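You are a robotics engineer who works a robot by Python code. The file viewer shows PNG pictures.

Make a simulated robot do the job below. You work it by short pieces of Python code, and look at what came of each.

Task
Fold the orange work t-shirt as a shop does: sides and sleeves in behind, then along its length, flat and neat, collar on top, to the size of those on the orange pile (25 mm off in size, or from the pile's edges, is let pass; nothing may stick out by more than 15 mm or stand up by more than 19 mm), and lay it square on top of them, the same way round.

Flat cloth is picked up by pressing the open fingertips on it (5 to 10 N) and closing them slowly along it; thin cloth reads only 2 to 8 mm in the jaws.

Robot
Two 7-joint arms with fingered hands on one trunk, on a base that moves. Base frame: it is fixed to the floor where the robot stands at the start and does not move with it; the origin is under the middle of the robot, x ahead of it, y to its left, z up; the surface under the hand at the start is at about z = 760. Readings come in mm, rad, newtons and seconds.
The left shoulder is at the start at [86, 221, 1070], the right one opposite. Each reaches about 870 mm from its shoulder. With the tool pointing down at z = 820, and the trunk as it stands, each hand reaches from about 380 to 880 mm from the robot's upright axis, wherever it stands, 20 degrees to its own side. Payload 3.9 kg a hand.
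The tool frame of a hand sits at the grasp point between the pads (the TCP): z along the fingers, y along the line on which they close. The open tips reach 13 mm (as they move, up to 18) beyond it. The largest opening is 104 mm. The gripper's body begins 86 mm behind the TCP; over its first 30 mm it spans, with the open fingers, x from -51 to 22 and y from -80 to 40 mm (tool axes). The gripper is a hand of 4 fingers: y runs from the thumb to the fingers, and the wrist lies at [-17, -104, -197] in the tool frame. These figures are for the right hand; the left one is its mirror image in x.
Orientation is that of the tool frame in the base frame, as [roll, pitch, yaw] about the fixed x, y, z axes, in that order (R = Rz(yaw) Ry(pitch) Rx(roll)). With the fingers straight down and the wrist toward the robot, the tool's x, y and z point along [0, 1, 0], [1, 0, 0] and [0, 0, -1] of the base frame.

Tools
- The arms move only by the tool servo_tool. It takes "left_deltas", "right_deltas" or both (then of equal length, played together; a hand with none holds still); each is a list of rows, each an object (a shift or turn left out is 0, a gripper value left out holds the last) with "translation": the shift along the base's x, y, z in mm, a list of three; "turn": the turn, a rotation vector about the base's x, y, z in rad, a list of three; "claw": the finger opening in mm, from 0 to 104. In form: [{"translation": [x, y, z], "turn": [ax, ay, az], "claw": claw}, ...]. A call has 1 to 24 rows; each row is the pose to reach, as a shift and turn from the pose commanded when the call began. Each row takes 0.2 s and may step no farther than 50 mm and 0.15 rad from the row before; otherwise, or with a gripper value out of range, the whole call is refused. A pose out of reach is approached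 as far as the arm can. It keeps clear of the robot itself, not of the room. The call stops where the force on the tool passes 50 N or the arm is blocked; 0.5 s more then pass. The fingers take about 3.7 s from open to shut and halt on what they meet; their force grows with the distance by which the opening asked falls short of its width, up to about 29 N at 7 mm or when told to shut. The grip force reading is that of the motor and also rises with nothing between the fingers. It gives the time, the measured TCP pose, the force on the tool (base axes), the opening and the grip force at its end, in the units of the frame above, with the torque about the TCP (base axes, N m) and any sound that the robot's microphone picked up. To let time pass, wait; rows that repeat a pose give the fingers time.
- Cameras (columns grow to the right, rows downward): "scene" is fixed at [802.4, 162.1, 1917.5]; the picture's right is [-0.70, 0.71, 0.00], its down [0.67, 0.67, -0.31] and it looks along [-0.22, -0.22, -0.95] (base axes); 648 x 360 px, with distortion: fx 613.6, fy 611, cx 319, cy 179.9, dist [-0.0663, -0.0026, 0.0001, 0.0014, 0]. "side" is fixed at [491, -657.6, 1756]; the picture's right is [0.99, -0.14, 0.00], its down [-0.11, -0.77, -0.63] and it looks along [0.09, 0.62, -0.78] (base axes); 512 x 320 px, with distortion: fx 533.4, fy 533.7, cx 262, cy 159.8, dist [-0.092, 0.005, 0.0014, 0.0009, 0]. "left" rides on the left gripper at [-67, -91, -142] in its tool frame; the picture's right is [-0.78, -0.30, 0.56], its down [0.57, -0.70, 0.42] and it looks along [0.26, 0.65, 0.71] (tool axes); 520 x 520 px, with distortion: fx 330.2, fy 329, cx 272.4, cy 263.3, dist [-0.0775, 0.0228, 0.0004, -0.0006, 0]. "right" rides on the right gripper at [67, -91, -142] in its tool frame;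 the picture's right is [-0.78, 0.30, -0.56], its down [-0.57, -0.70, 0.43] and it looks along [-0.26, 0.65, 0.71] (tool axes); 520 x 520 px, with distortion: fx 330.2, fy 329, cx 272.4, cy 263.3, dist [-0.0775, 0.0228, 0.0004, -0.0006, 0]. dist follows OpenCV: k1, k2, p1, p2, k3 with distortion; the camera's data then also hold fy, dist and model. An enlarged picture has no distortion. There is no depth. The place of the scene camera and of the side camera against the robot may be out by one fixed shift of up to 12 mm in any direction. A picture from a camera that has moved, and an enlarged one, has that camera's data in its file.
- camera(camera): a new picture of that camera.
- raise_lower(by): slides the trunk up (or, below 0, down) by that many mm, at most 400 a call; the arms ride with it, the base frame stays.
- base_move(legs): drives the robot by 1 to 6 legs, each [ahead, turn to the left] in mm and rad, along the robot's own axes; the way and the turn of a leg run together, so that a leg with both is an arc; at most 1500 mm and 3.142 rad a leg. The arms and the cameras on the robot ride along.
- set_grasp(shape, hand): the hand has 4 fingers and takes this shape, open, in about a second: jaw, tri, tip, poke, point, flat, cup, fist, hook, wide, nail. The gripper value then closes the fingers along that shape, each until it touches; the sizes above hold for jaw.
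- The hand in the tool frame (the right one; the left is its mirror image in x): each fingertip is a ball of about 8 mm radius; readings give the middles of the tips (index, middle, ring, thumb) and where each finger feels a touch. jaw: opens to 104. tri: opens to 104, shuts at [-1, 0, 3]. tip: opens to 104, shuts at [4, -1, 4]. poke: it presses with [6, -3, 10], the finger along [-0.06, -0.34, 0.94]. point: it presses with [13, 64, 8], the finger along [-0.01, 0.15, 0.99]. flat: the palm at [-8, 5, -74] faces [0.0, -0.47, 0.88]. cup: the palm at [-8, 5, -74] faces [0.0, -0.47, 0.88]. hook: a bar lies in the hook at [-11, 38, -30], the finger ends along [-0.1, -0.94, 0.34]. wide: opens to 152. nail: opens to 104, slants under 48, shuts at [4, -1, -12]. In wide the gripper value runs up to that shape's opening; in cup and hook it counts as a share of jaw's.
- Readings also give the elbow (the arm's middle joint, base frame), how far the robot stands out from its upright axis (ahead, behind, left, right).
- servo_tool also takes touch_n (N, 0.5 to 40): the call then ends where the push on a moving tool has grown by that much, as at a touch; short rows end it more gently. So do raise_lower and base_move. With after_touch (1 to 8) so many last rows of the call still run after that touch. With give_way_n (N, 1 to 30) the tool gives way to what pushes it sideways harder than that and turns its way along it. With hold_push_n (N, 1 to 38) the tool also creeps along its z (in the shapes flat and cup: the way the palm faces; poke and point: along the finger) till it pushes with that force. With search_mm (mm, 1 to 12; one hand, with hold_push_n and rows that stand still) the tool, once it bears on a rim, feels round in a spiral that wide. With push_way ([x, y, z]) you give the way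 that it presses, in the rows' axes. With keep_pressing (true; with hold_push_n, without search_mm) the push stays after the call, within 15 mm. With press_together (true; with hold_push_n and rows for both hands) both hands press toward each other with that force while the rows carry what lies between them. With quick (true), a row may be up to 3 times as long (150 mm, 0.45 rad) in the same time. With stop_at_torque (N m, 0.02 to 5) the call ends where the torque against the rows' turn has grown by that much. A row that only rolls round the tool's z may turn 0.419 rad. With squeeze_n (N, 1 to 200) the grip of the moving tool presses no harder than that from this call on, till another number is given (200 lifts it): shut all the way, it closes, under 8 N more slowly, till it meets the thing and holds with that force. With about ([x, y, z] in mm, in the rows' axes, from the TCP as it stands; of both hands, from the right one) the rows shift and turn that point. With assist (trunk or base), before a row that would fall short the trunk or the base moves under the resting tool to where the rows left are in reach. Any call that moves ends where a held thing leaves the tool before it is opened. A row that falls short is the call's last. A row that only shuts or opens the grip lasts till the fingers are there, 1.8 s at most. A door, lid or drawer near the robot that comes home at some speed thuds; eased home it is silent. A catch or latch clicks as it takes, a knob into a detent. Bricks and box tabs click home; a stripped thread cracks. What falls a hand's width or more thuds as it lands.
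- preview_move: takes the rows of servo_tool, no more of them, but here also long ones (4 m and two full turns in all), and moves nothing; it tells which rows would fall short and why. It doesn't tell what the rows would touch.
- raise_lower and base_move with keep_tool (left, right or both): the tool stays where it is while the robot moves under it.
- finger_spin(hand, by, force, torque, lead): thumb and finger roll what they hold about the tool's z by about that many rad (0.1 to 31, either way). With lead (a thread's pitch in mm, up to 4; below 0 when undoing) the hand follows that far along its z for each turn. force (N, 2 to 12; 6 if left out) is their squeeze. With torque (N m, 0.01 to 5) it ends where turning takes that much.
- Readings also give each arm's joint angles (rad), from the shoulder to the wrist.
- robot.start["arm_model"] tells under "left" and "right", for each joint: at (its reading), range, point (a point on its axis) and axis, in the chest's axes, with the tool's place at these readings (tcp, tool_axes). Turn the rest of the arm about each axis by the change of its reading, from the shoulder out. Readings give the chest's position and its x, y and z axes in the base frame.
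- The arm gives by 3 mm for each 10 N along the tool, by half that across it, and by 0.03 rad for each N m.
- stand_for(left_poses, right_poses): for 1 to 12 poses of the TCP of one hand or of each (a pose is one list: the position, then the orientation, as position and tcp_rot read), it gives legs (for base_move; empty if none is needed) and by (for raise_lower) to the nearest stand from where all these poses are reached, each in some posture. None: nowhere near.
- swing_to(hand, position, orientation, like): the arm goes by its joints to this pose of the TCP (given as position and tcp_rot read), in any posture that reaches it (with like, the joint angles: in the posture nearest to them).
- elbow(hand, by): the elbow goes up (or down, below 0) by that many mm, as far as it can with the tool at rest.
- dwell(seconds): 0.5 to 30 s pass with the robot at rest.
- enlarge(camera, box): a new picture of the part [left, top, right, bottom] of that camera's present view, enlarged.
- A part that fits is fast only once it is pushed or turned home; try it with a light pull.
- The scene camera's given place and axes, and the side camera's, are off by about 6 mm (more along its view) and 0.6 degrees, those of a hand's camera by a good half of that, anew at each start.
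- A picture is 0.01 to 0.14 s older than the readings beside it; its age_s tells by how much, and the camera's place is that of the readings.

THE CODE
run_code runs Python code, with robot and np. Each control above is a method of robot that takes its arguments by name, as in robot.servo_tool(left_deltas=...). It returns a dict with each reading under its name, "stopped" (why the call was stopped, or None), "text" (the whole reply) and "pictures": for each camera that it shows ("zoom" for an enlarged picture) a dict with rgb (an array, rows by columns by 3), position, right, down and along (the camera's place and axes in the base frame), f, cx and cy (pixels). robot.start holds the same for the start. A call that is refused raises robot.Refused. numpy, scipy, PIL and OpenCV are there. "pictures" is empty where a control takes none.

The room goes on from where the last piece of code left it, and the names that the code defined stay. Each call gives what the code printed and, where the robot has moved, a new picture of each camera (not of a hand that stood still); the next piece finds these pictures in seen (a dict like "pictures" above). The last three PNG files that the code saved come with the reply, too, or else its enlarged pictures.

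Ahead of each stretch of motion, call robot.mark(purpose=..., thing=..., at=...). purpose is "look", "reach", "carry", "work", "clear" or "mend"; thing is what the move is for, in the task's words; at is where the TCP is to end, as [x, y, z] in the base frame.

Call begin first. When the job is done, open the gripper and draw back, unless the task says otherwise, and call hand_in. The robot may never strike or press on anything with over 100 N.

Request:
begin()

```text
The code runs in /workdir/runs/start0.
time_s: 0.0
left_position: [511.9, 171.1, 1017.6]
left_tcp_rot: [3.138, 0.007, 1.566]
left_force: [0.0, 0.0, 0.0]
left_moment: [0.0, 0.0, 0.0]
left_gripper_width: 103.7
left_grasp_force: 0.0
left_shape: jaw
left_fingertips: [[-12.7, 59.3, 2.8], [11.1, 59.9, 3.7], [34.6, 60.6, 1.1], [0.2, -59.1, 0.7]]
left_joint angles: [0.89, 1.159, -0.417, 2.344, 1.124, -1.758, 1.114]
left_elbow: [257.0, 453.0, 1034.0]
right_position: [567.1, -244.8, 977.8]
right_tcp_rot: [-3.14, 0.008, 1.573]
right_force: [0.0, 0.0, 0.0]
right_moment: [0.0, 0.0, 0.0]
right_gripper_width: 103.7
right_grasp_force: 0.2
right_shape: jaw
right_fingertips: [[11.3, 58.8, 3.3], [-11.1, 59.8, 3.9], [-35.4, 59.1, -0.3], [0.6, -60.0, 1.4]]
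right_joint angles: [0.677, 1.075, -0.288, 2.159, 0.958, -1.676, 0.822]
right_elbow: [238.1, -453.1, 984.0]
trunk travel left (down, up): [-516.0, 424.0]
robot x, y, heading: [3.4, 0.2, 0.003]
stands out: [640.0, 240.0, 530.0, 530.0]
chest position: [0.2, -0.0, 1063.0]
chest axes: [[1.0, 0.0, -0.0002], [0.0, 1.0, 0.0], [0.0002, 0.0, 1.0]]
at 0 s; pictures: scene, right, left, side
```

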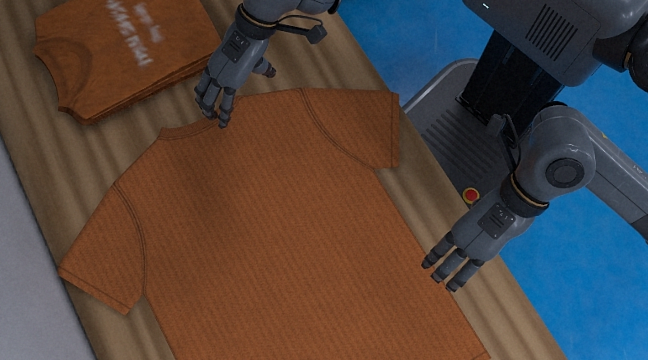

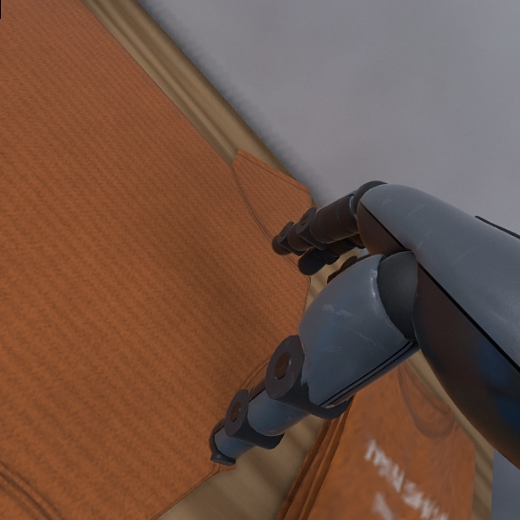

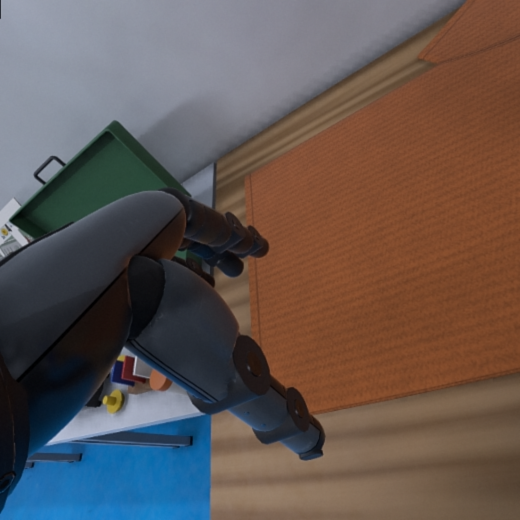

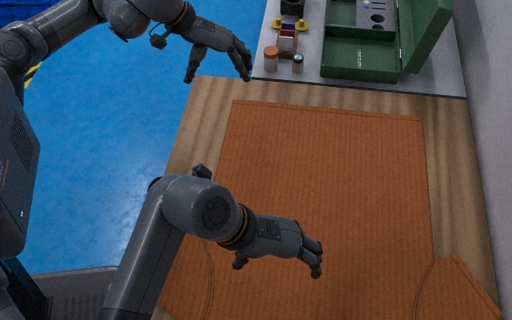

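```python
import numpy as np, cv2, json
from PIL import Image
print(robot.start.keys())
for k,v in robot.start['pictures'].items():
    print(k, {a:(b if a!='rgb' else b.shape) for a,b in v.items()})
print(robot.start['arm_model'])
print([m for m in dir(robot) if not m.startswith('_')])
```

```text
dict_keys(['stopped', 'text', 'time_s', 'left_position', 'left_tcp_rot', 'left_force', 'left_moment', 'left_gripper_width', 'left_grasp_force', 'left_shape', 'left_fingertips', 'left_joint angles', 'left_elbow', 'right_position', 'right_tcp_rot', 'right_force', 'right_moment', 'right_gripper_width', 'right_grasp_force', 'right_shape', 'right_fingertips', 'right_joint angles', 'right_elbow', 'trunk travel left (down, up)', 'robot x, y, heading', 'stands out', 'chest position', 'chest axes', 'pictures', 'arm_model'])
scene {'position': array([ 802.4,  162.1, 1917.5]), 'right': array([-0.705 ,  0.7092,  0.    ]), 'down': array([ 0.6732,  0.6692, -0.3146]), 'along': array([-0.2231, -0.2218, -0.9492]), 'f': 613.6, 'cx': 319.0, 'cy': 179.9, 'fy': 611.0, 'dist': array([-0.0663, -0.0026,  0.0001,  0.0014,  0.    ]), 'model': 'radial', 'age_s': 0.038, 'rgb': (360, 648, 3)}
right {'position': array([ 475.8, -175.9, 1118.8]), 'right': array([ 0.2993, -0.7701,  0.5635]), 'down': array([-0.7013, -0.578 , -0.4174]), 'along': array([ 0.6471, -0.2702, -0.713 ]), 'f': 330.2, 'cx': 272.4, 'cy': 263.3, 'fy': 329.0, 'dist': array([-0.0775,  0.0228,  0.0004, -0.0006,  0.    ]), 'model': 'radial', 'age_s': 0.028, 'rgb': (520, 520, 3)}
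left {'position': array([ 420.4,  105.5, 1160.1]), 'right': array([-0.299 , -0.7788, -0.5514]), 'down': array([-0.6979,  0.5726, -0.4303]), 'along': array([ 0.6508,  0.2562, -0.7147]), 'f': 330.2, 'cx': 272.4, 'cy': 263.3, 'fy': 329.0, 'dist': array([-0.0775,  0.0228,  0.0004, -0.0006,  0.    ]), 'model': 'radial', 'age_s': 0.041, 'rgb': (520, 520, 3)}
side {'position': array([ 491. , -657.6, 1756. ]), 'right': array([ 0.9905, -0.1375,  0.    ]), 'down': array([-0.1068, -0.7693, -0.6298]), 'along': array([ 0.0866,  0.6238, -0.7767]), 'f': 533.4, 'cx': 262.0, 'cy': 159.8, 'fy': 533.7, 'dist': array([-0.092 ,  0.005 ,  0.0014,  0.0009,  0.    ]), 'model': 'radial', 'age_s': 0.019, 'rgb': (320, 512, 3)}
{'left': {'at': [0.88925, 1.15907, -0.41644, 2.34345, 1.12329, -1.75755, 1.11352], 'range': [[-1.15192, 2.96706], [-0.40143, 2.56563], [-2.56563, 2.56563], [0.03491, 2.51327], [-2.86234, 2.86234], [-2.00713, 2.00713], [-3.00197, 3.00197]], 'point': [[69.8, 153.5, 0.1], [85.8, 220.8, 7.3], [129.8, 294.1, -7.3], [256.7, 453.1, -29.2], [309.4, 366.7, 21.2], [406.5, 189.9, 150.9], [439.8, 189.4, 107.1]], 'axis': [[0.0001, -0.9553, -0.2955], [0.6298, -0.2295, 0.7421], [-0.5073, -0.845, 0.1693], [0.2831, -0.349, -0.8933], [-0.2286, 0.88, -0.4162], [-0.7172, -0.4414, -0.5392], [-0.6044, 0.0088, 0.7966]], 'slides': [False, False, False, False, False, False, False], 'tcp': [511.5, 171.2, -45.2], 'tool_axes': [[0.0054, 1.0, -0.0069], [1.0, -0.0054, 0.0033], [0.0032, -0.007, -1.0]]}, 'right': {'at': [0.67701, 1.0753, -0.28885, 2.1581, 0.95853, -1.67482, 0.82153], 'range': [[-1.15192, 2.96706], [-0.40143, 2.56563], [-2.56563, 2.56563], [0.03491, 2.51327], [-2.86234, 2.86234], [-2.00713, 2.00713], [-3.00197, 3.00197]], 'point': [[69.8, -153.5, 0.1], [82.7, -221.7, 4.4], [121.5, -294.0, -23.8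], [238.1, -452.9, -78.6], [315.7, -388.3, -27.9], [462.5, -260.0, 111.8], [495.6, -260.4, 67.8]], 'axis': [[-0.0001, -0.9553, 0.2955], [-0.7793, -0.1851, -0.5986], [0.4475, -0.8332, -0.3248], [-0.1985, -0.4467, 0.8724], [0.4779, 0.733, 0.4841], [0.5862, -0.6765, 0.4457], [0.6011, -0.0057, -0.7992]], 'slides': [False, False, False, False, False, False, False], 'tcp': [566.7, -244.7, -85.0], 'tool_axes': [[-0.0016, 1.0, -0.0083], [1.0, 0.0016, -0.0009], [-0.0009, -0.0083, -1.0]]}}
['Refused', 'start']
at 0 s; pictures: none, as the robot has not moved
```

```python
from scipy.spatial.transform import Rotation as Rot
def proj(c,P):
    P=np.asarray(P,float); d=P-c['position']
    z=d@c['along']; x=d@c['right']/z; y=d@c['down']/z
    D=c.get('dist')
    if D is not None and len(np.atleast_1d(D))>=4:
        k1,k2,p1,p2=D[:4]; r2=x*x+y*y; r=1+k1*r2+k2*r2*r2
        x,y=x*r+2*p1*x*y+p2*(r2+2*x*x), y*r+p1*(r2+2*y*y)+2*p2*x*y
        bad=(r2>2.5)
    else: bad=z<0
    u=c['f']*x+c['cx']; v=c.get('fy',c['f'])*y+c['cy']
    u=np.where((z<=0)|bad,-1e4,u)
    return np.stack([u,v],-1)
def ray(c,uv):
    uv=np.asarray(uv,float).reshape(-1,1,2)
    K=np.array([[c['f'],0,c['cx']],[0,c.get('fy',c['f']),c['cy']],[0,0,1]])
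    D=c.get('dist'); D=np.zeros(5) if D is None else np.array(D,float)
    n=cv2.undistortPointsIter(uv,K,D,None,None,(3,50,1e-9)).reshape(-1,2) if hasattr(cv2,'undistortPointsIter') else cv2.undistortPoints(uv,K,D).reshape(-1,2)
    return n[:,:1]*c['right']+n[:,1:]*c['down']+c['along']
def bp(c,uv,z=760):
    r=ray(c,uv); t=(z-c['position'][2])/r[:,2]
    return c['position']+r*t[:,None]
def top(c,xr=(200,1100),yr=(-800,500),z=760,s=1.0,grid=50,lab=100):
    # picture: up = +x, left = +y
    W=int((yr[1]-yr[0])*s);H=int((xr[1]-xr[0])*s)
    ys=yr[1]-(np.arange(W)+.5)/s; xs=xr[1]-(np.arange(H)+.5)/s
    X,Y=np.meshgrid(xs,ys,indexing='ij')
    uv=proj(c,np.stack([X,Y,np.full_like(X,z)],-1)).astype(np.float32)
    im=cv2.remap(np.ascontiguousarray(c['rgb']),uv[...,0],uv[...,1],cv2.INTER_CUBIC)
    if grid: im=addgrid(im,xr,yr,s,grid,lab)
    return im
def addgrid(im,xr,yr,s,grid=50,lab=100):
    im=im.copy(); H,W=im.shape[:2]
    for x in range(int(np.ceil(xr[0]/grid))*grid,int(xr[1])+1,grid):
        for y in range(int(np.ceil(yr[0]/grid))*grid,int(yr[1])+1,grid):
            u=int(round((yr[1]-y)*s-.5));v=int(round((xr[1]-x)*s-.5))
            k=4 if (x%lab==0 and y%lab==0) else 2
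            cv2.line(im,(u-k,v),(u+k,v),(0,255,255),1);cv2.line(im,(u,v-k),(u,v+k),(0,255,255),1)
    for x in range(int(np.ceil(xr[0]/lab))*lab,int(xr[1])+1,lab):
        cv2.putText(im,str(x),(2,int((xr[1]-x)*s)+4),0,.42,(255,255,0),1,cv2.LINE_AA)
    for y in range(int(np.ceil(yr[0]/lab))*lab,int(yr[1])+1,lab):
        cv2.putText(im,str(y),(int((yr[1]-y)*s)-14,12),0,.42,(255,255,0),1,cv2.LINE_AA)
    return im
def save(im,n): Image.fromarray(im).save(n)
P0=robot.start['pictures']
save(top(P0['scene']),'a.png'); save(top(P0['side']),'b.png')
l=top(P0['left'],s=.6);r=top(P0['right'],s=.6)
save(np.vstack([l,r]),'c.png')
```

```text
at 0 s; pictures: a.png, b.png, c.png
```

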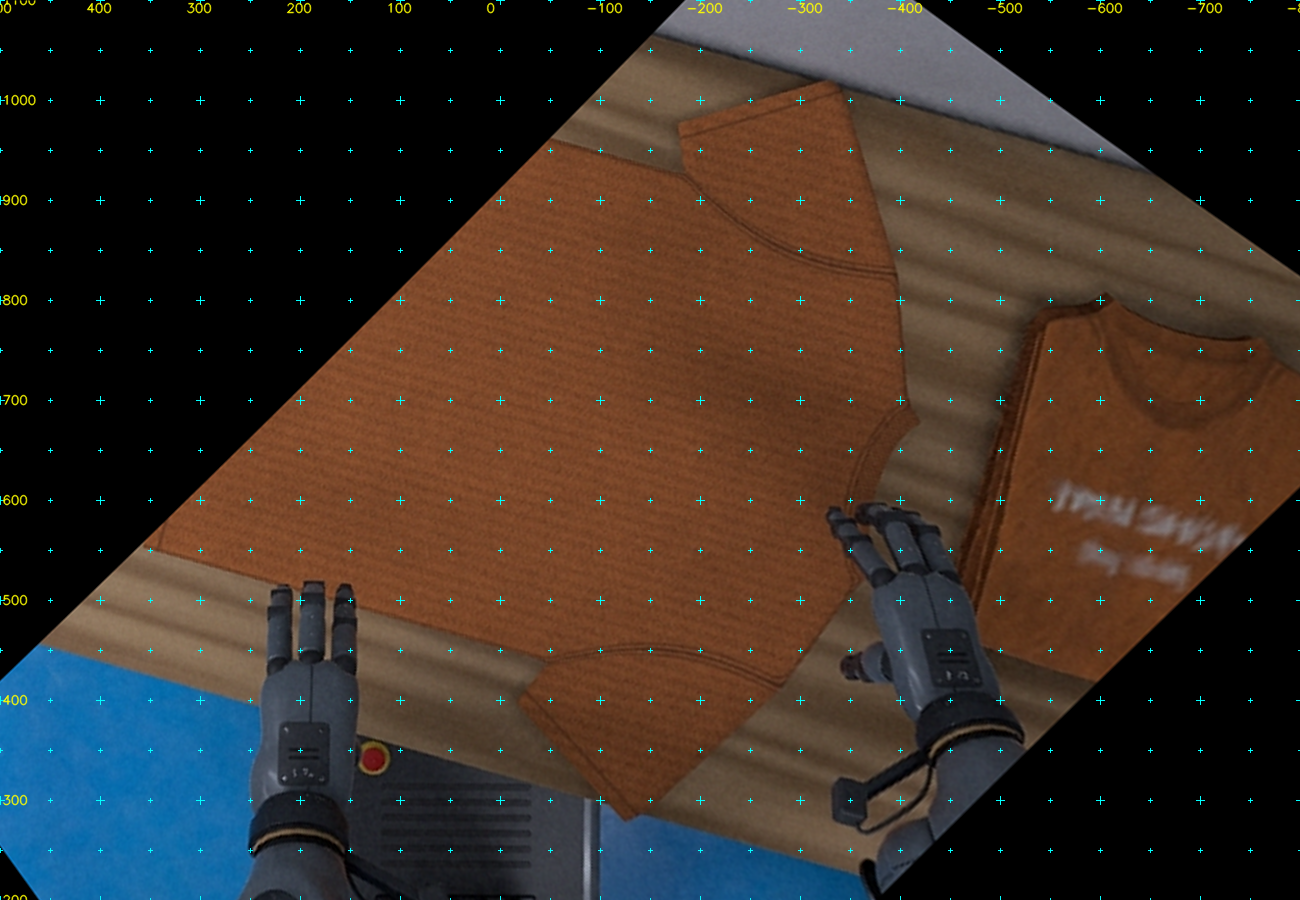

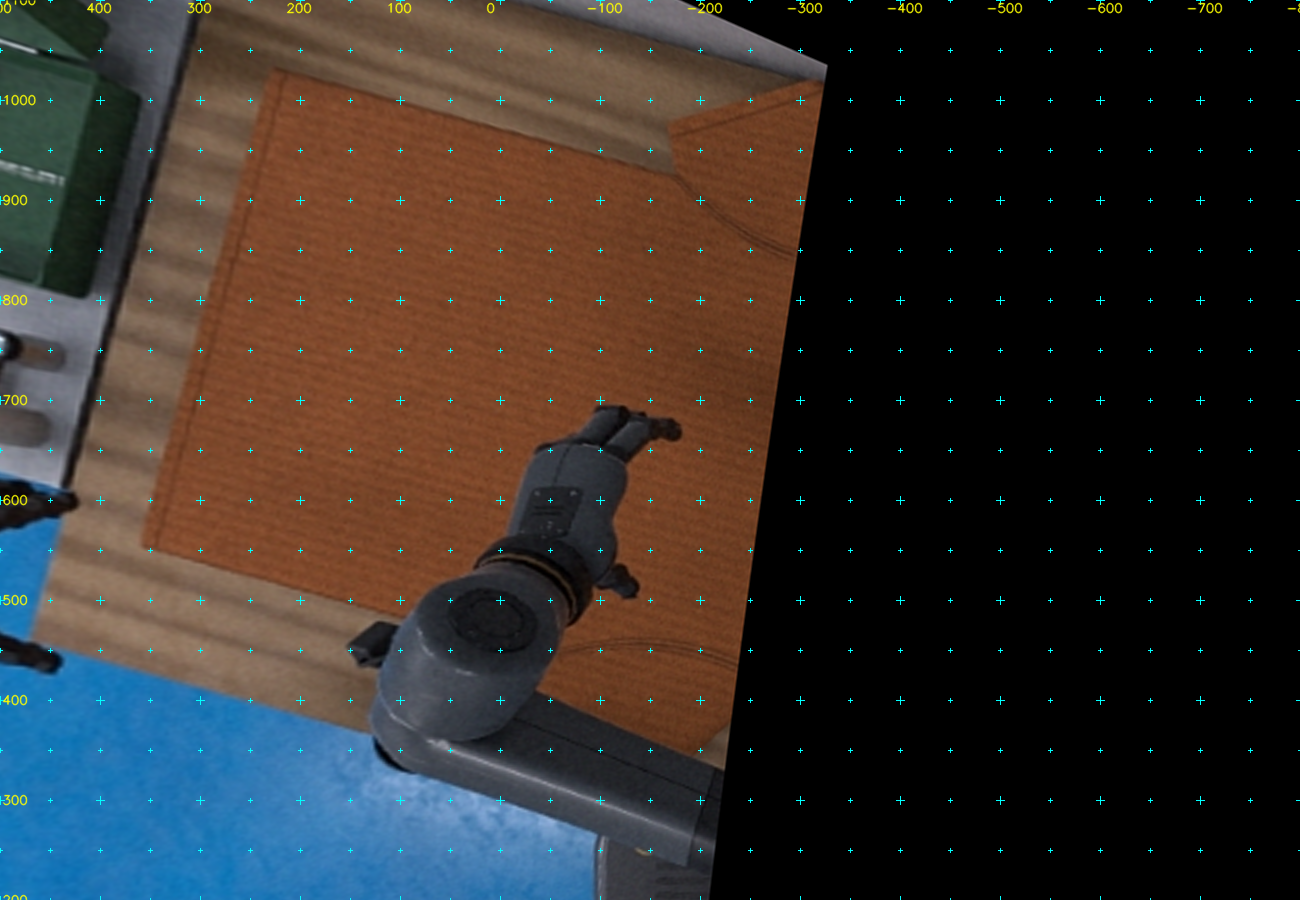

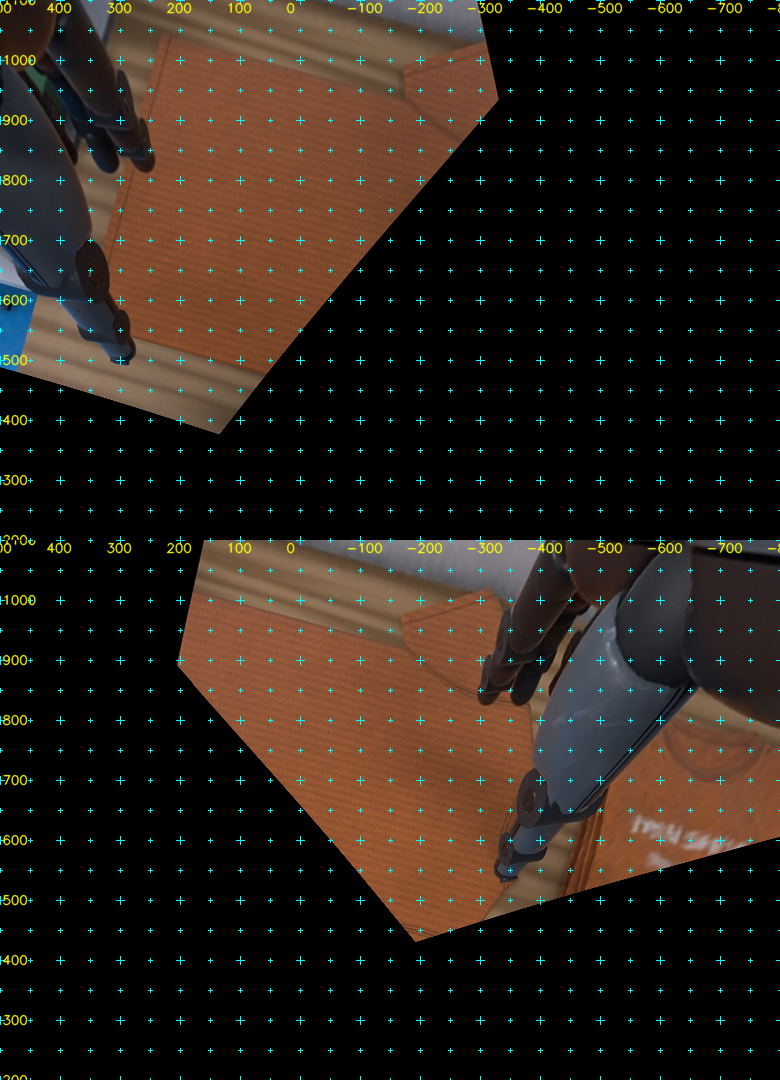

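```python
z1=robot.enlarge(camera='scene',box=[10,0,250,140])
print(z1['pictures'].keys())
c=z1['pictures']['zoom']; print({a:(b if a!='rgb' else b.shape) for a,b in c.items()})
save(c['rgb'],'a.png')
z2=robot.enlarge(camera='right',box=[260,340,520,520])
save(z2['pictures']['zoom']['rgb'],'b.png')
z3=robot.enlarge(camera='scene',box=[280,40,520,220])
save(z3['pictures']['zoom']['rgb'],'c.png')
```

```text
dict_keys(['zoom'])
{'position': array([ 802.4,  162.1, 1917.5]), 'right': array([-0.705 ,  0.7092,  0.    ]), 'down': array([ 0.6732,  0.6692, -0.3146]), 'along': array([-0.2231, -0.2218, -0.9492]), 'f': 1516.7, 'cx': 801.7, 'cy': 458.3, 'age_s': 0.038, 'rgb': (359, 648, 3)}
at 0 s; pictures: a.png, b.png, c.png
```

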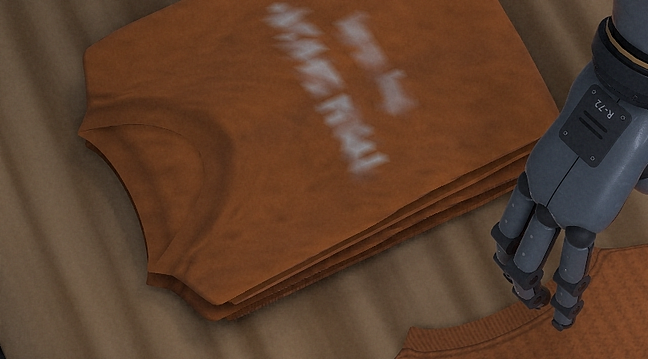

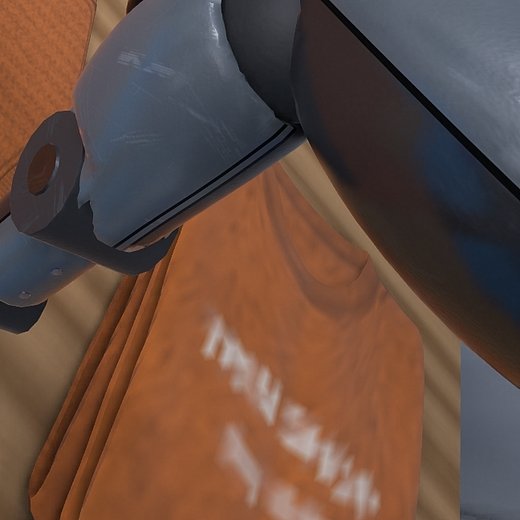

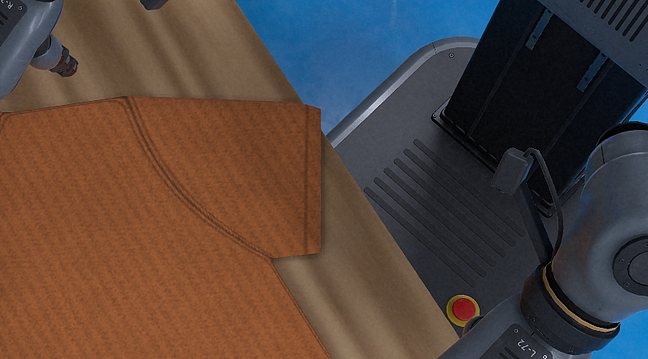

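```python
def zooms(cam,nx=3,ny=3,ov=8):
    H,W={'scene':(360,648),'side':(320,512),'left':(520,520),'right':(520,520)}[cam]
    out=[]
    for i in range(nx):
        for j in range(ny):
            b=[max(0,int(i*W/nx-ov)),max(0,int(j*H/ny-ov)),min(W,int((i+1)*W/nx+ov)),min(H,int((j+1)*H/ny+ov))]
            out.append(robot.enlarge(camera=cam,box=b)['pictures']['zoom'])
    return out
TH=np.radians(-15.3)
U=np.array([np.cos(TH),np.sin(TH),0]);V=np.array([-np.sin(TH),np.cos(TH),0]);Z=np.array([0,0,1.])
def T2B(u,v,z): return np.asarray(u)[...,None]*U+np.asarray(v)[...,None]*V+np.asarray(z)[...,None]*Z
def B2T(p): p=np.asarray(p,float); return np.stack([p@U,p@V,p[...,2]],-1)
def ttop(cs,ur=(280,1120),vr=(-680,620),z=760,s=1.0,grid=50,lab=100,gain=1.0):
    if isinstance(cs,dict): cs=[cs]
    W=int((vr[1]-vr[0])*s);H=int((ur[1]-ur[0])*s)
    vs=vr[1]-(np.arange(W)+.5)/s; us=ur[1]-(np.arange(H)+.5)/s
    A,B=np.meshgrid(us,vs,indexing='ij')
    P=T2B(A,B,np.full_like(A,z))
    out=np.zeros((H,W,3),np.uint8); best=np.full((H,W),-1.)
    for c in cs:
        uv=proj(c,P).astype(np.float32); h,w=c['rgb'].shape[:2]
        m=np.minimum(np.minimum(uv[...,0],w-1-uv[...,0]),np.minimum(uv[...,1],h-1-uv[...,1]))
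        im=cv2.remap(np.ascontiguousarray(c['rgb']),uv[...,0],uv[...,1],cv2.INTER_CUBIC)
        k=(m>best)&(m>=0); out[k]=im[k]; best[k]=m[k]
    if gain!=1: out=np.clip(out*gain,0,255).astype(np.uint8)
    if grid: out=addgrid(out,ur,vr,s,grid,lab)
    return out
S0=zooms('scene'); D0=zooms('side')
save(ttop(S0,gain=1.5),'a.png'); save(ttop(D0,gain=1.5),'b.png')
```

```text
at 0 s; pictures: a.png, b.png
```

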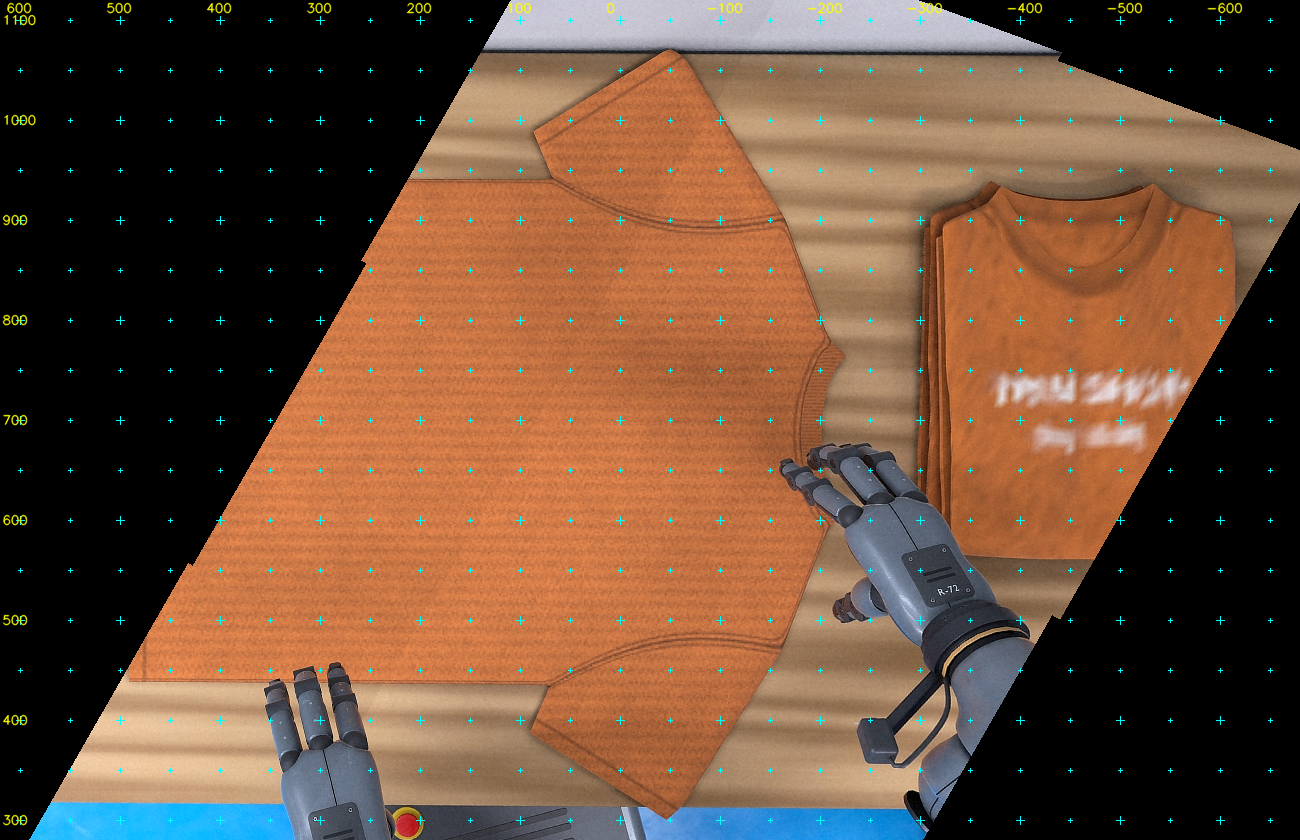

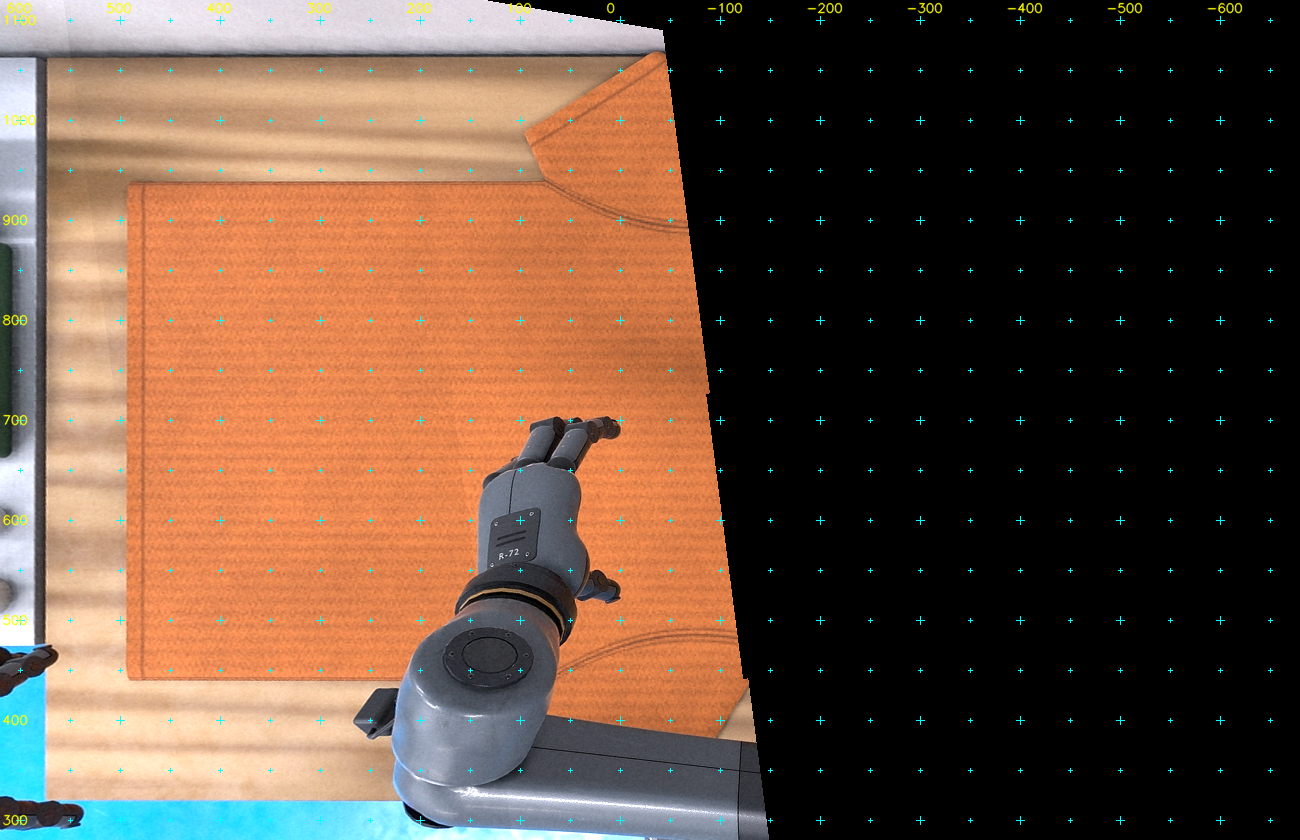

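```python
R0=zooms('right',2,2); L0=zooms('left',2,2)
ims=[]
for z in (790,805):
    a=ttop(S0,ur=(520,980),vr=(-700,-240),z=z,s=1.2,gain=1.5); b=ttop(R0,ur=(520,980),vr=(-700,-240),z=z,s=1.2,gain=1.2)
    ims.append(np.hstack([a,b]))
save(np.vstack(ims),'a.png')
a=robot.enlarge(camera='left',box=[300,340,420,460])['pictures']['zoom']['rgb']
b=robot.enlarge(camera='right',box=[130,420,230,520])['pictures']['zoom']['rgb']
c=robot.enlarge(camera='right',box=[220,130,340,250])['pictures']['zoom']['rgb']
save(np.hstack([a,b,c]),'b.png')
a=robot.enlarge(camera='side',box=[0,160,256,320])['pictures']['zoom']['rgb']
save(a,'c.png')
```

```text
at 0 s; pictures: a.png, b.png, c.png
```

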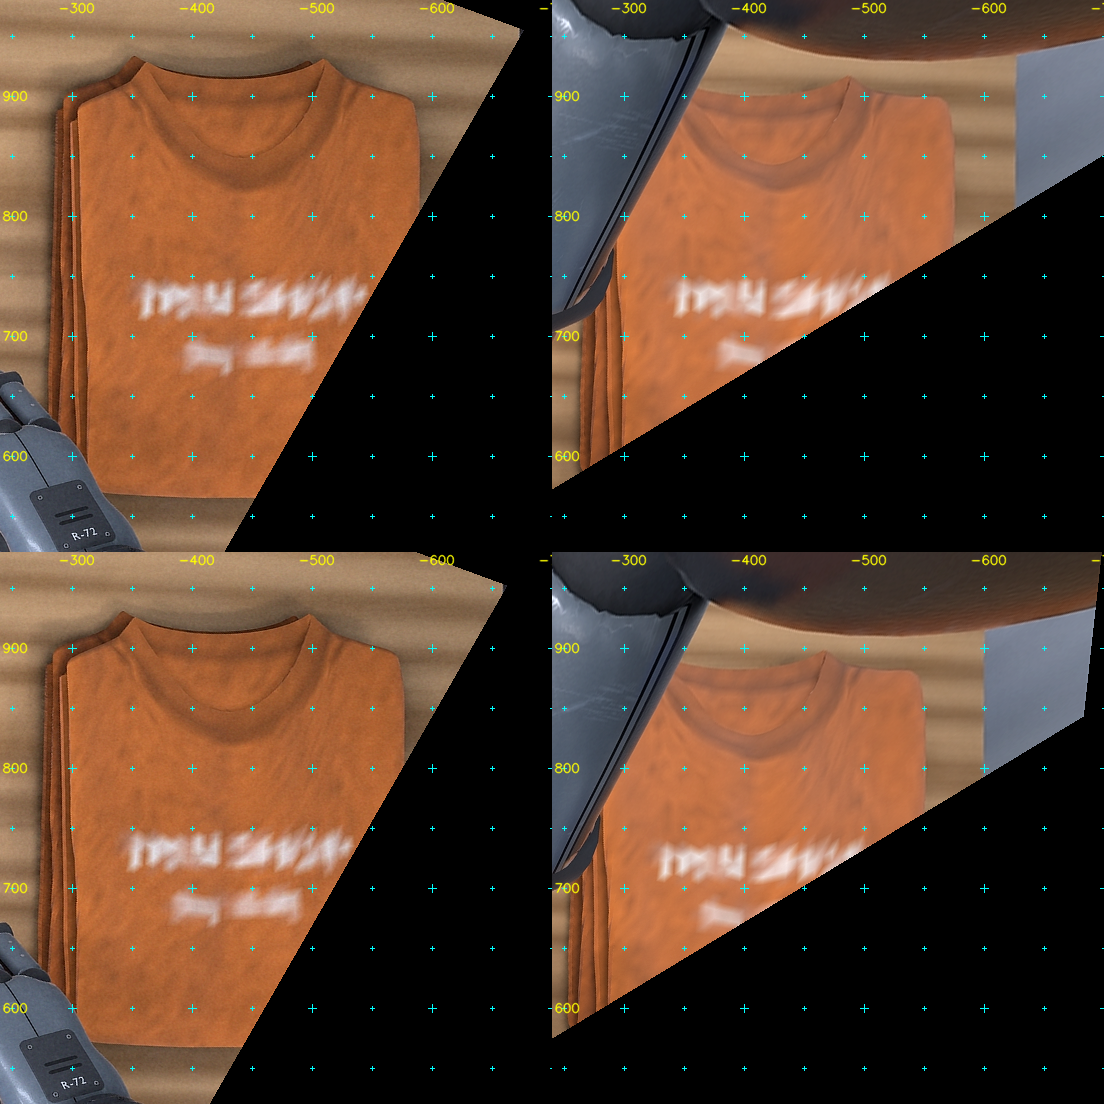

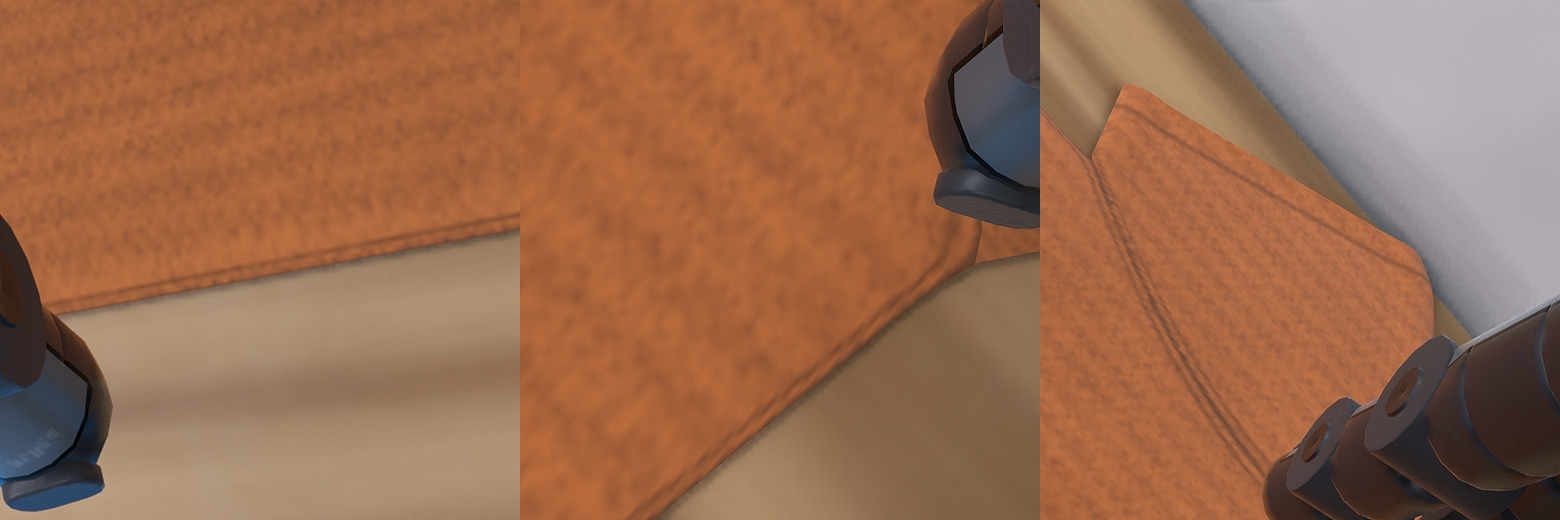

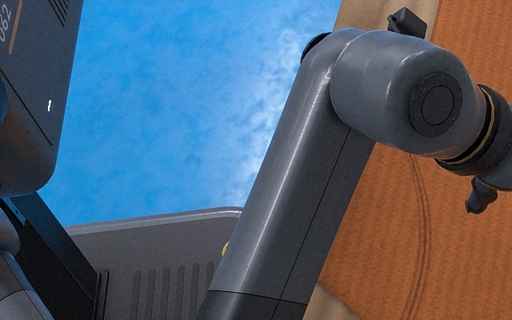

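```python
def tri(obs):
    A=np.zeros((3,3));b=np.zeros(3)
    for c,uv in obs:
        r=ray(c,uv)[0];r/=np.linalg.norm(r);M=np.eye(3)-np.outer(r,r);A+=M;b+=M@c['position']
    p=np.linalg.solve(A,b); return p,[np.round(proj(c,p)-np.array(uv),1) for c,uv in obs]
print('estop',tri([(P0['scene'],(471,195)),(P0['side'],(117,286))]))
a=robot.enlarge(camera='scene',box=[390,0,648,160])['pictures']['zoom'];b=robot.enlarge(camera='side',box=[0,40,200,320])['pictures']['zoom']
ZA,ZB=a,b
save(cv2.resize(a['rgb'],None,fx=1.6,fy=1.6),'a.png');save(cv2.resize(b['rgb'],None,fx=2.5,fy=2.5),'b.png')
def RT(yaw=0,tilt=0,roll=0):
    # tool frame in base: fingers down, y along table u turned by yaw; tilt>0 swings the fingertips toward +y(tool)
    R0=np.array([[0,1,0],[1,0,0],[0,0,-1.]]).T
    return Rot.from_euler('z',TH+np.radians(yaw)).as_matrix()@R0@Rot.from_euler('x',-np.radians(tilt)).as_matrix()@Rot.from_euler('y',np.radians(roll)).as_matrix()
def pose(u,v,z,yaw=0,tilt=0,roll=0):
    return list(map(float,T2B(u,v,z)))+list(map(float,Rot.from_matrix(RT(yaw,tilt,roll)).as_euler('xyz')))
print(RT(0,30)[:,2])
r=robot.stand_for(left_poses=[pose(450,465,772),pose(925,465,772)],right_poses=[pose(370,0,772),pose(990,0,772)]);print(r['text'])
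r=robot.stand_for(left_poses=[pose(450,465,772),pose(650,465,772)],right_poses=[pose(370,0,772),pose(750,0,772)]);print(r['text'])
r=robot.stand_for(left_poses=[pose(925,465,772),pose(730,465,772)],right_poses=[pose(990,0,772),pose(660,0,772)]);print(r['text'])
```

```text
estop (array([147.78980892, 111.16563285, 266.7267239 ]), [array([-1.1,  0.6]), array([-1.1, -0.3])])
[ 0.48227871 -0.13193652 -0.8660254 ]
legs: [[0.0, 0.38], [403.9, 0.0], [0.0, -0.38]]
by: 200.0
legs: [[75.0, 0.0]]
by: -200.0
legs: [[0.0, 0.541], [437.3, 0.0], [0.0, -0.541]]
by: 0.0
at 0 s; pictures: scene, side, a.png, b.png
```

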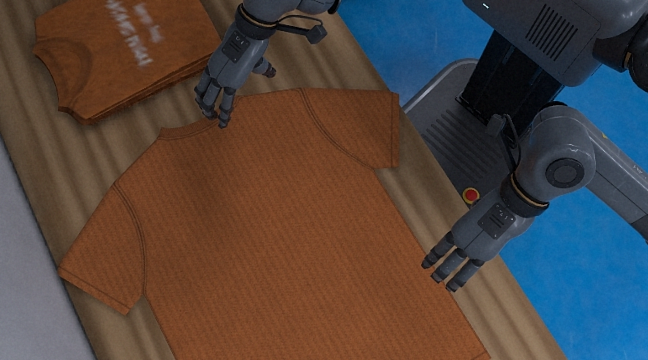

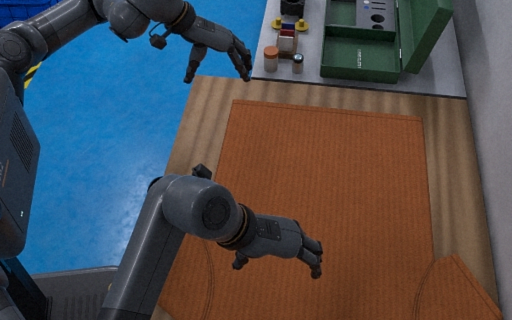

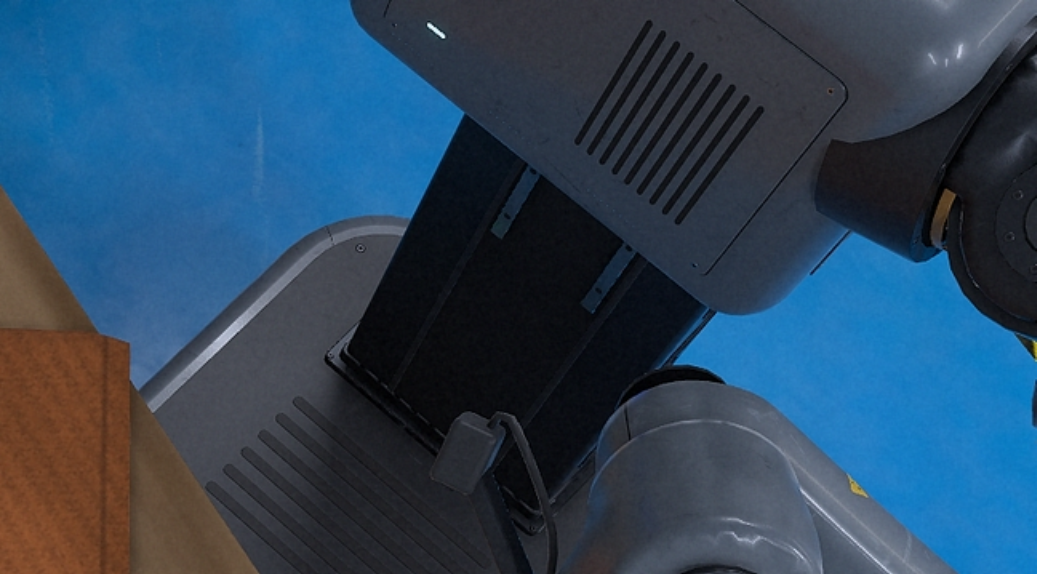

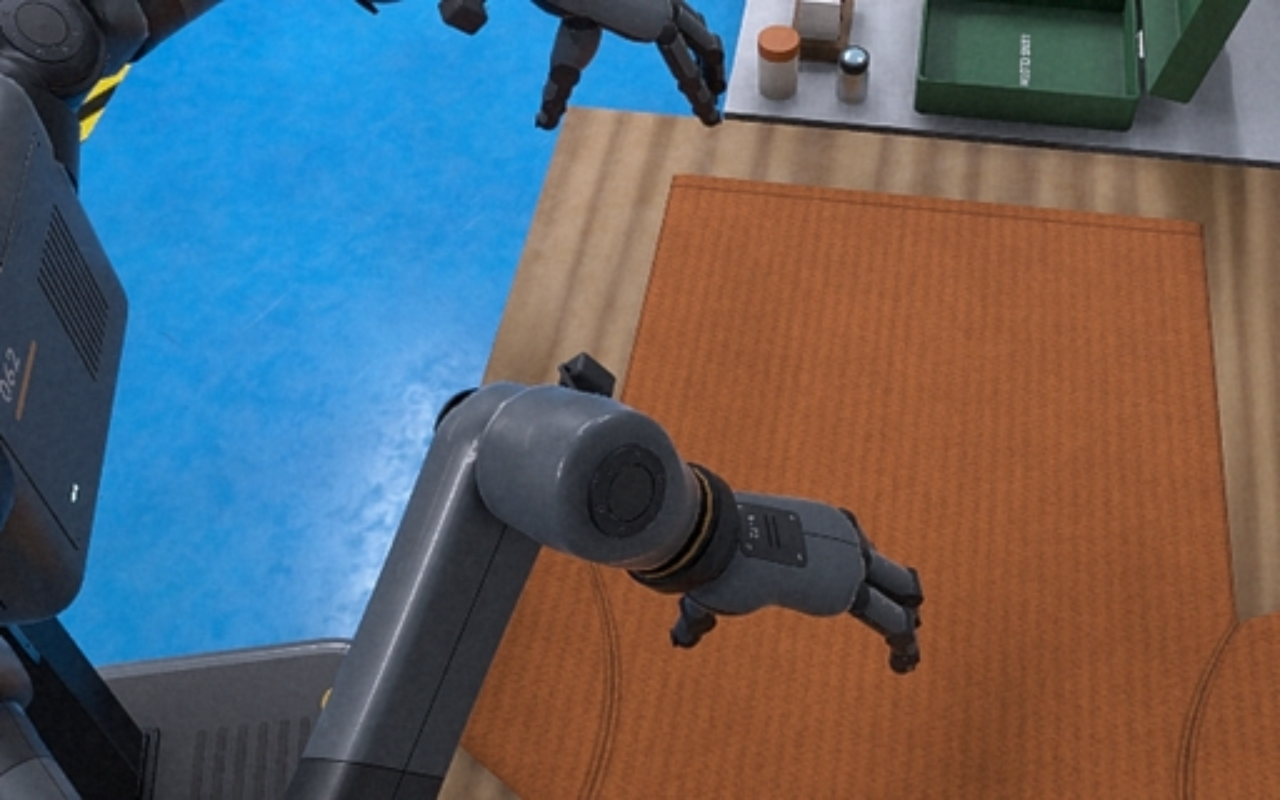

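```python
print('led',tri([(ZA,(436/1.6,31/1.6)),(ZB,(74/2.5,493/2.5))]))
print('vent',tri([(ZA,(680/1.6,222/1.6)),(ZB,(97/2.5,376/2.5))]))
print('colfoot',bp(ZA,(326/1.6,358/1.6),255),bp(ZA,(535/1.6,533/1.6),255),bp(ZB,(158/2.5,730/2.5),255))
print('base',bp(ZB,(345/2.5,640/2.5),250),bp(ZA,(140/1.6,388/1.6),250))
AM=robot.start['arm_model']
def fk(h,q):
    m=AM[h];R=np.eye(3);t=np.zeros(3);pts=[];axs=[]
    for i in range(7):
        p=np.array(m['point'][i]);a=np.array(m['axis'][i]);a/=np.linalg.norm(a)
        pts.append(R@p+t);axs.append(R@a)
        Ri=Rot.from_rotvec(a*(q[i]-m['at'][i])).as_matrix()
        t=R@(p-Ri@p)+t;R=R@Ri
    return R@np.array(m['tcp'])+t,R@np.array(m['tool_axes']).T,np.array(pts),np.array(axs)
from scipy.optimize import least_squares
def ik(h,p,R,q0=None,w=0.5):
    m=AM[h];rg=np.array(m['range']);q0=np.array(m['at'] if q0 is None else q0)
    lo,hi=rg[:,0]+.05,rg[:,1]-.05;q0=np.clip(q0,lo+1e-3,hi-1e-3)
    def f(q):
        P,Q,_,_=fk(h,q);return np.r_[P-p,200*Rot.from_matrix(Q@R.T).as_rotvec(),w*(q-q0)]
    s=least_squares(f,q0,bounds=(lo,hi),max_nfev=60);e=f(s.x)
    return s.x,np.linalg.norm(e[:3]),np.linalg.norm(e[3:6])/200
def ikT(h,st,u,v,z,yaw=0,tilt=0,roll=0,q0=None):
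    # st=(u,v,heading rel. table deg, chest z)
    Rc=Rot.from_euler('z',TH+np.radians(st[2])).as_matrix();pc=T2B(st[0],st[1],st[3])
    q,e,a=ik(h,Rc.T@(T2B(u,v,z)-pc),Rc.T@RT(yaw,tilt,roll),q0)
    pts=fk(h,q)[2]@Rc.T+pc
    return q,e,a,B2T(pts)
for st in [(150,200,0,1063),(200,200,0,1063),(250,200,0,1063),(200,100,15,1063)]:
    print(st)
    for h,ps in (('left',[(450,465,772,0,0),(650,465,785,0,-30),(925,465,772,0,0),(730,465,790,0,45)]),('right',[(370,0,772,0,0),(750,0,785,0,-30),(990,0,772,0,0),(660,0,790,0,45)])):
        for p in ps:
            q,e,a,pts=ikT(h,st,*p);print('  ',h,p,round(e),round(a,2),np.round(q,2),np.round(pts[3]))
```

```text
led (array([129.28923399, -82.06704415, 963.66207583]), [array([-3.6,  2.9]), array([-2.3, -0.8])])
vent (array([ 94.96323238,  70.14637202, 902.67839988]), [array([-11.8,   8.6]), array([-6.2, -2.7])])
colfoot [[ -59.95092918 -119.42670405  255.        ]] [[-60.76728825 109.93605714 255.        ]] [[-51.79998433 102.99461312 255.        ]]
base [[143.04632314 187.02307879 250.        ]] [[  71.37585932 -214.77361944  250.        ]]
(150, 200, 0, 1063)
   left (450, 465, 772, 0, 0) 63 0.16 [-1.1   1.72 -0.01  2.46 -0.54 -0.58  2.01] [ 175.  706. 1114.]
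   left (650, 465, 785, 0, -30) 0 0.0 [ 0.56  1.15 -0.6   2.02  1.18 -1.59  0.81] [359. 667. 976.]
   left (925, 465, 772, 0, 0) 0 0.0 [ 0.99  0.71 -0.86  1.08  0.84 -0.97  0.55] [476. 552. 971.]
   left (730, 465, 790, 0, 45) 0 0.0 [ 0.11  1.25 -0.77  1.98 -0.87 -0.74  2.05] [263. 690. 956.]
   right (370, 0, 772, 0, 0) 71 0.34 [-1.1   0.12 -0.93  2.46 -1.23 -1.07  0.62] [-41.   9. 916.]
   right (750, 0, 785, 0, -30) 0 0.0 [ 0.82  0.73 -0.64  1.56  0.98 -1.71  0.7 ] [ 448. -170.  939.]
   right (990, 0, 772, 0, 0) 7 0.03 [ 1.4   0.35 -1.58  0.37  1.56 -0.68  0.41] [ 526.  -17. 1028.]
   right (660, 0, 790, 0, 45) 0 0.0 [ 0.01  1.17 -0.84  2.19 -0.92 -0.95  1.89] [ 242. -281.  931.]
(200, 200, 0, 1063)
   left (450, 465, 772, 0, 0) 92 0.44 [-1.1   1.36  0.45  2.46  1.37 -0.64  0.29] [ 148.  691. 1071.]
   left (650, 465, 785, 0, -30) 0 0.0 [ 0.41  1.27 -0.52  2.21  1.21 -1.55  0.88] [372. 687. 989.]
   left (925, 465, 772, 0, 0) 0 0.0 [ 0.82  0.85 -0.79  1.41  0.77 -1.04  0.68] [488. 595. 956.]
   left (730, 465, 790, 0, 45) 0 0.0 [ 0.02  1.39 -0.8   2.11 -0.94 -0.84  2.16] [293. 704. 991.]
   right (370, 0, 772, 0, 0) 64 0.32 [-1.1   1.48 -0.8   2.46 -1.55 -1.06  2.23] [ 145. -290. 1077.]
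   right (750, 0, 785, 0, -30) 0 0.0 [ 0.69  0.82 -0.61  1.81  1.   -1.74  0.8 ] [ 467. -199.  929.]
   right (990, 0, 772, 0, 0) 0 0.0 [ 1.03  0.51 -0.77  0.95  0.69 -1.02  0.57] [544. -98. 960.]
   right (660, 0, 790, 0, 45) 0 0.0 [-0.11  1.26 -0.85  2.3  -1.03 -1.01  1.95] [ 266. -292.  952.]
(250, 200, 0, 1063)
   left (450, 465, 772, 0, 0) 94 0.53 [-1.1   0.42  0.55  2.46  1.62 -1.07 -0.57] [ 58. 512. 943.]
   left (650, 465, 785, 0, -30) 0 0.0 [ 0.26  1.44 -0.45  2.39  1.25 -1.45  0.95] [ 385.  705. 1024.]
   left (925, 465, 772, 0, 0) 0 0.0 [ 0.69  0.97 -0.75  1.66  0.73 -1.09  0.78] [502. 628. 952.]
   left (730, 465, 790, 0, 45) 0 0.0 [ 0.11  1.59 -1.05  2.24 -1.01 -1.01  2.32] [ 349.  712. 1046.]
   right (370, 0, 772, 0, 0) 53 0.28 [-1.1   1.54 -1.02  2.46 -1.67 -1.23  2.25] [ 204. -293. 1088.]
   right (750, 0, 785, 0, -30) 0 0.0 [ 0.57  0.9  -0.57  2.02  1.02 -1.76  0.89] [ 485. -223.  924.]
   right (990, 0, 772, 0, 0) 0 0.0 [ 0.85  0.64 -0.73  1.31  0.61 -1.13  0.68] [ 561. -144.  933.]
   right (660, 0, 790, 0, 45) 0 0.0 [-0.2   1.36 -0.92  2.39 -1.14 -1.11  2.03] [ 302. -301.  980.]
(200, 100, 15, 1063)
   left (450, 465, 772, 0, 0) 2 0.01 [-0.13  2.46 -0.72  2.46 -1.04 -0.25  2.95] [ 196.  536. 1271.]
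   left (650, 465, 785, 0, -30) 0 0.0 [ 0.7   1.03 -0.69  1.9   1.18 -1.6   0.57] [324. 589. 969.]
   left (925, 465, 772, 0, 0) 0 0.0 [ 1.12  0.51 -0.9   0.87  0.97 -0.91  0.28] [469. 470. 982.]
   left (730, 465, 790, 0, 45) 0 0.0 [-0.1   0.48 -0.26  1.99  0.05 -0.33  0.39] [174. 455. 801.]
   right (370, 0, 772, 0, 0) 38 0.2 [-1.1   0.7  -1.26  2.46 -1.59 -1.35  1.5 ] [ 103. -280.  972.]
   right (750, 0, 785, 0, -30) 0 0.0 [ 0.5   0.95 -0.49  2.01  1.01 -1.77  1.05] [ 523. -265.  925.]
   right (990, 0, 772, 0, 0) 0 0.0 [ 0.79  0.74 -0.66  1.29  0.57 -1.16  0.82] [ 580. -185.  936.]
   right (660, 0, 790, 0, 45) 0 0.0 [ 0.01  1.22 -1.13  2.37 -1.01 -1.47  1.91] [ 407. -347.  939.]
at 0 s; pictures: none, as the robot has not moved
```

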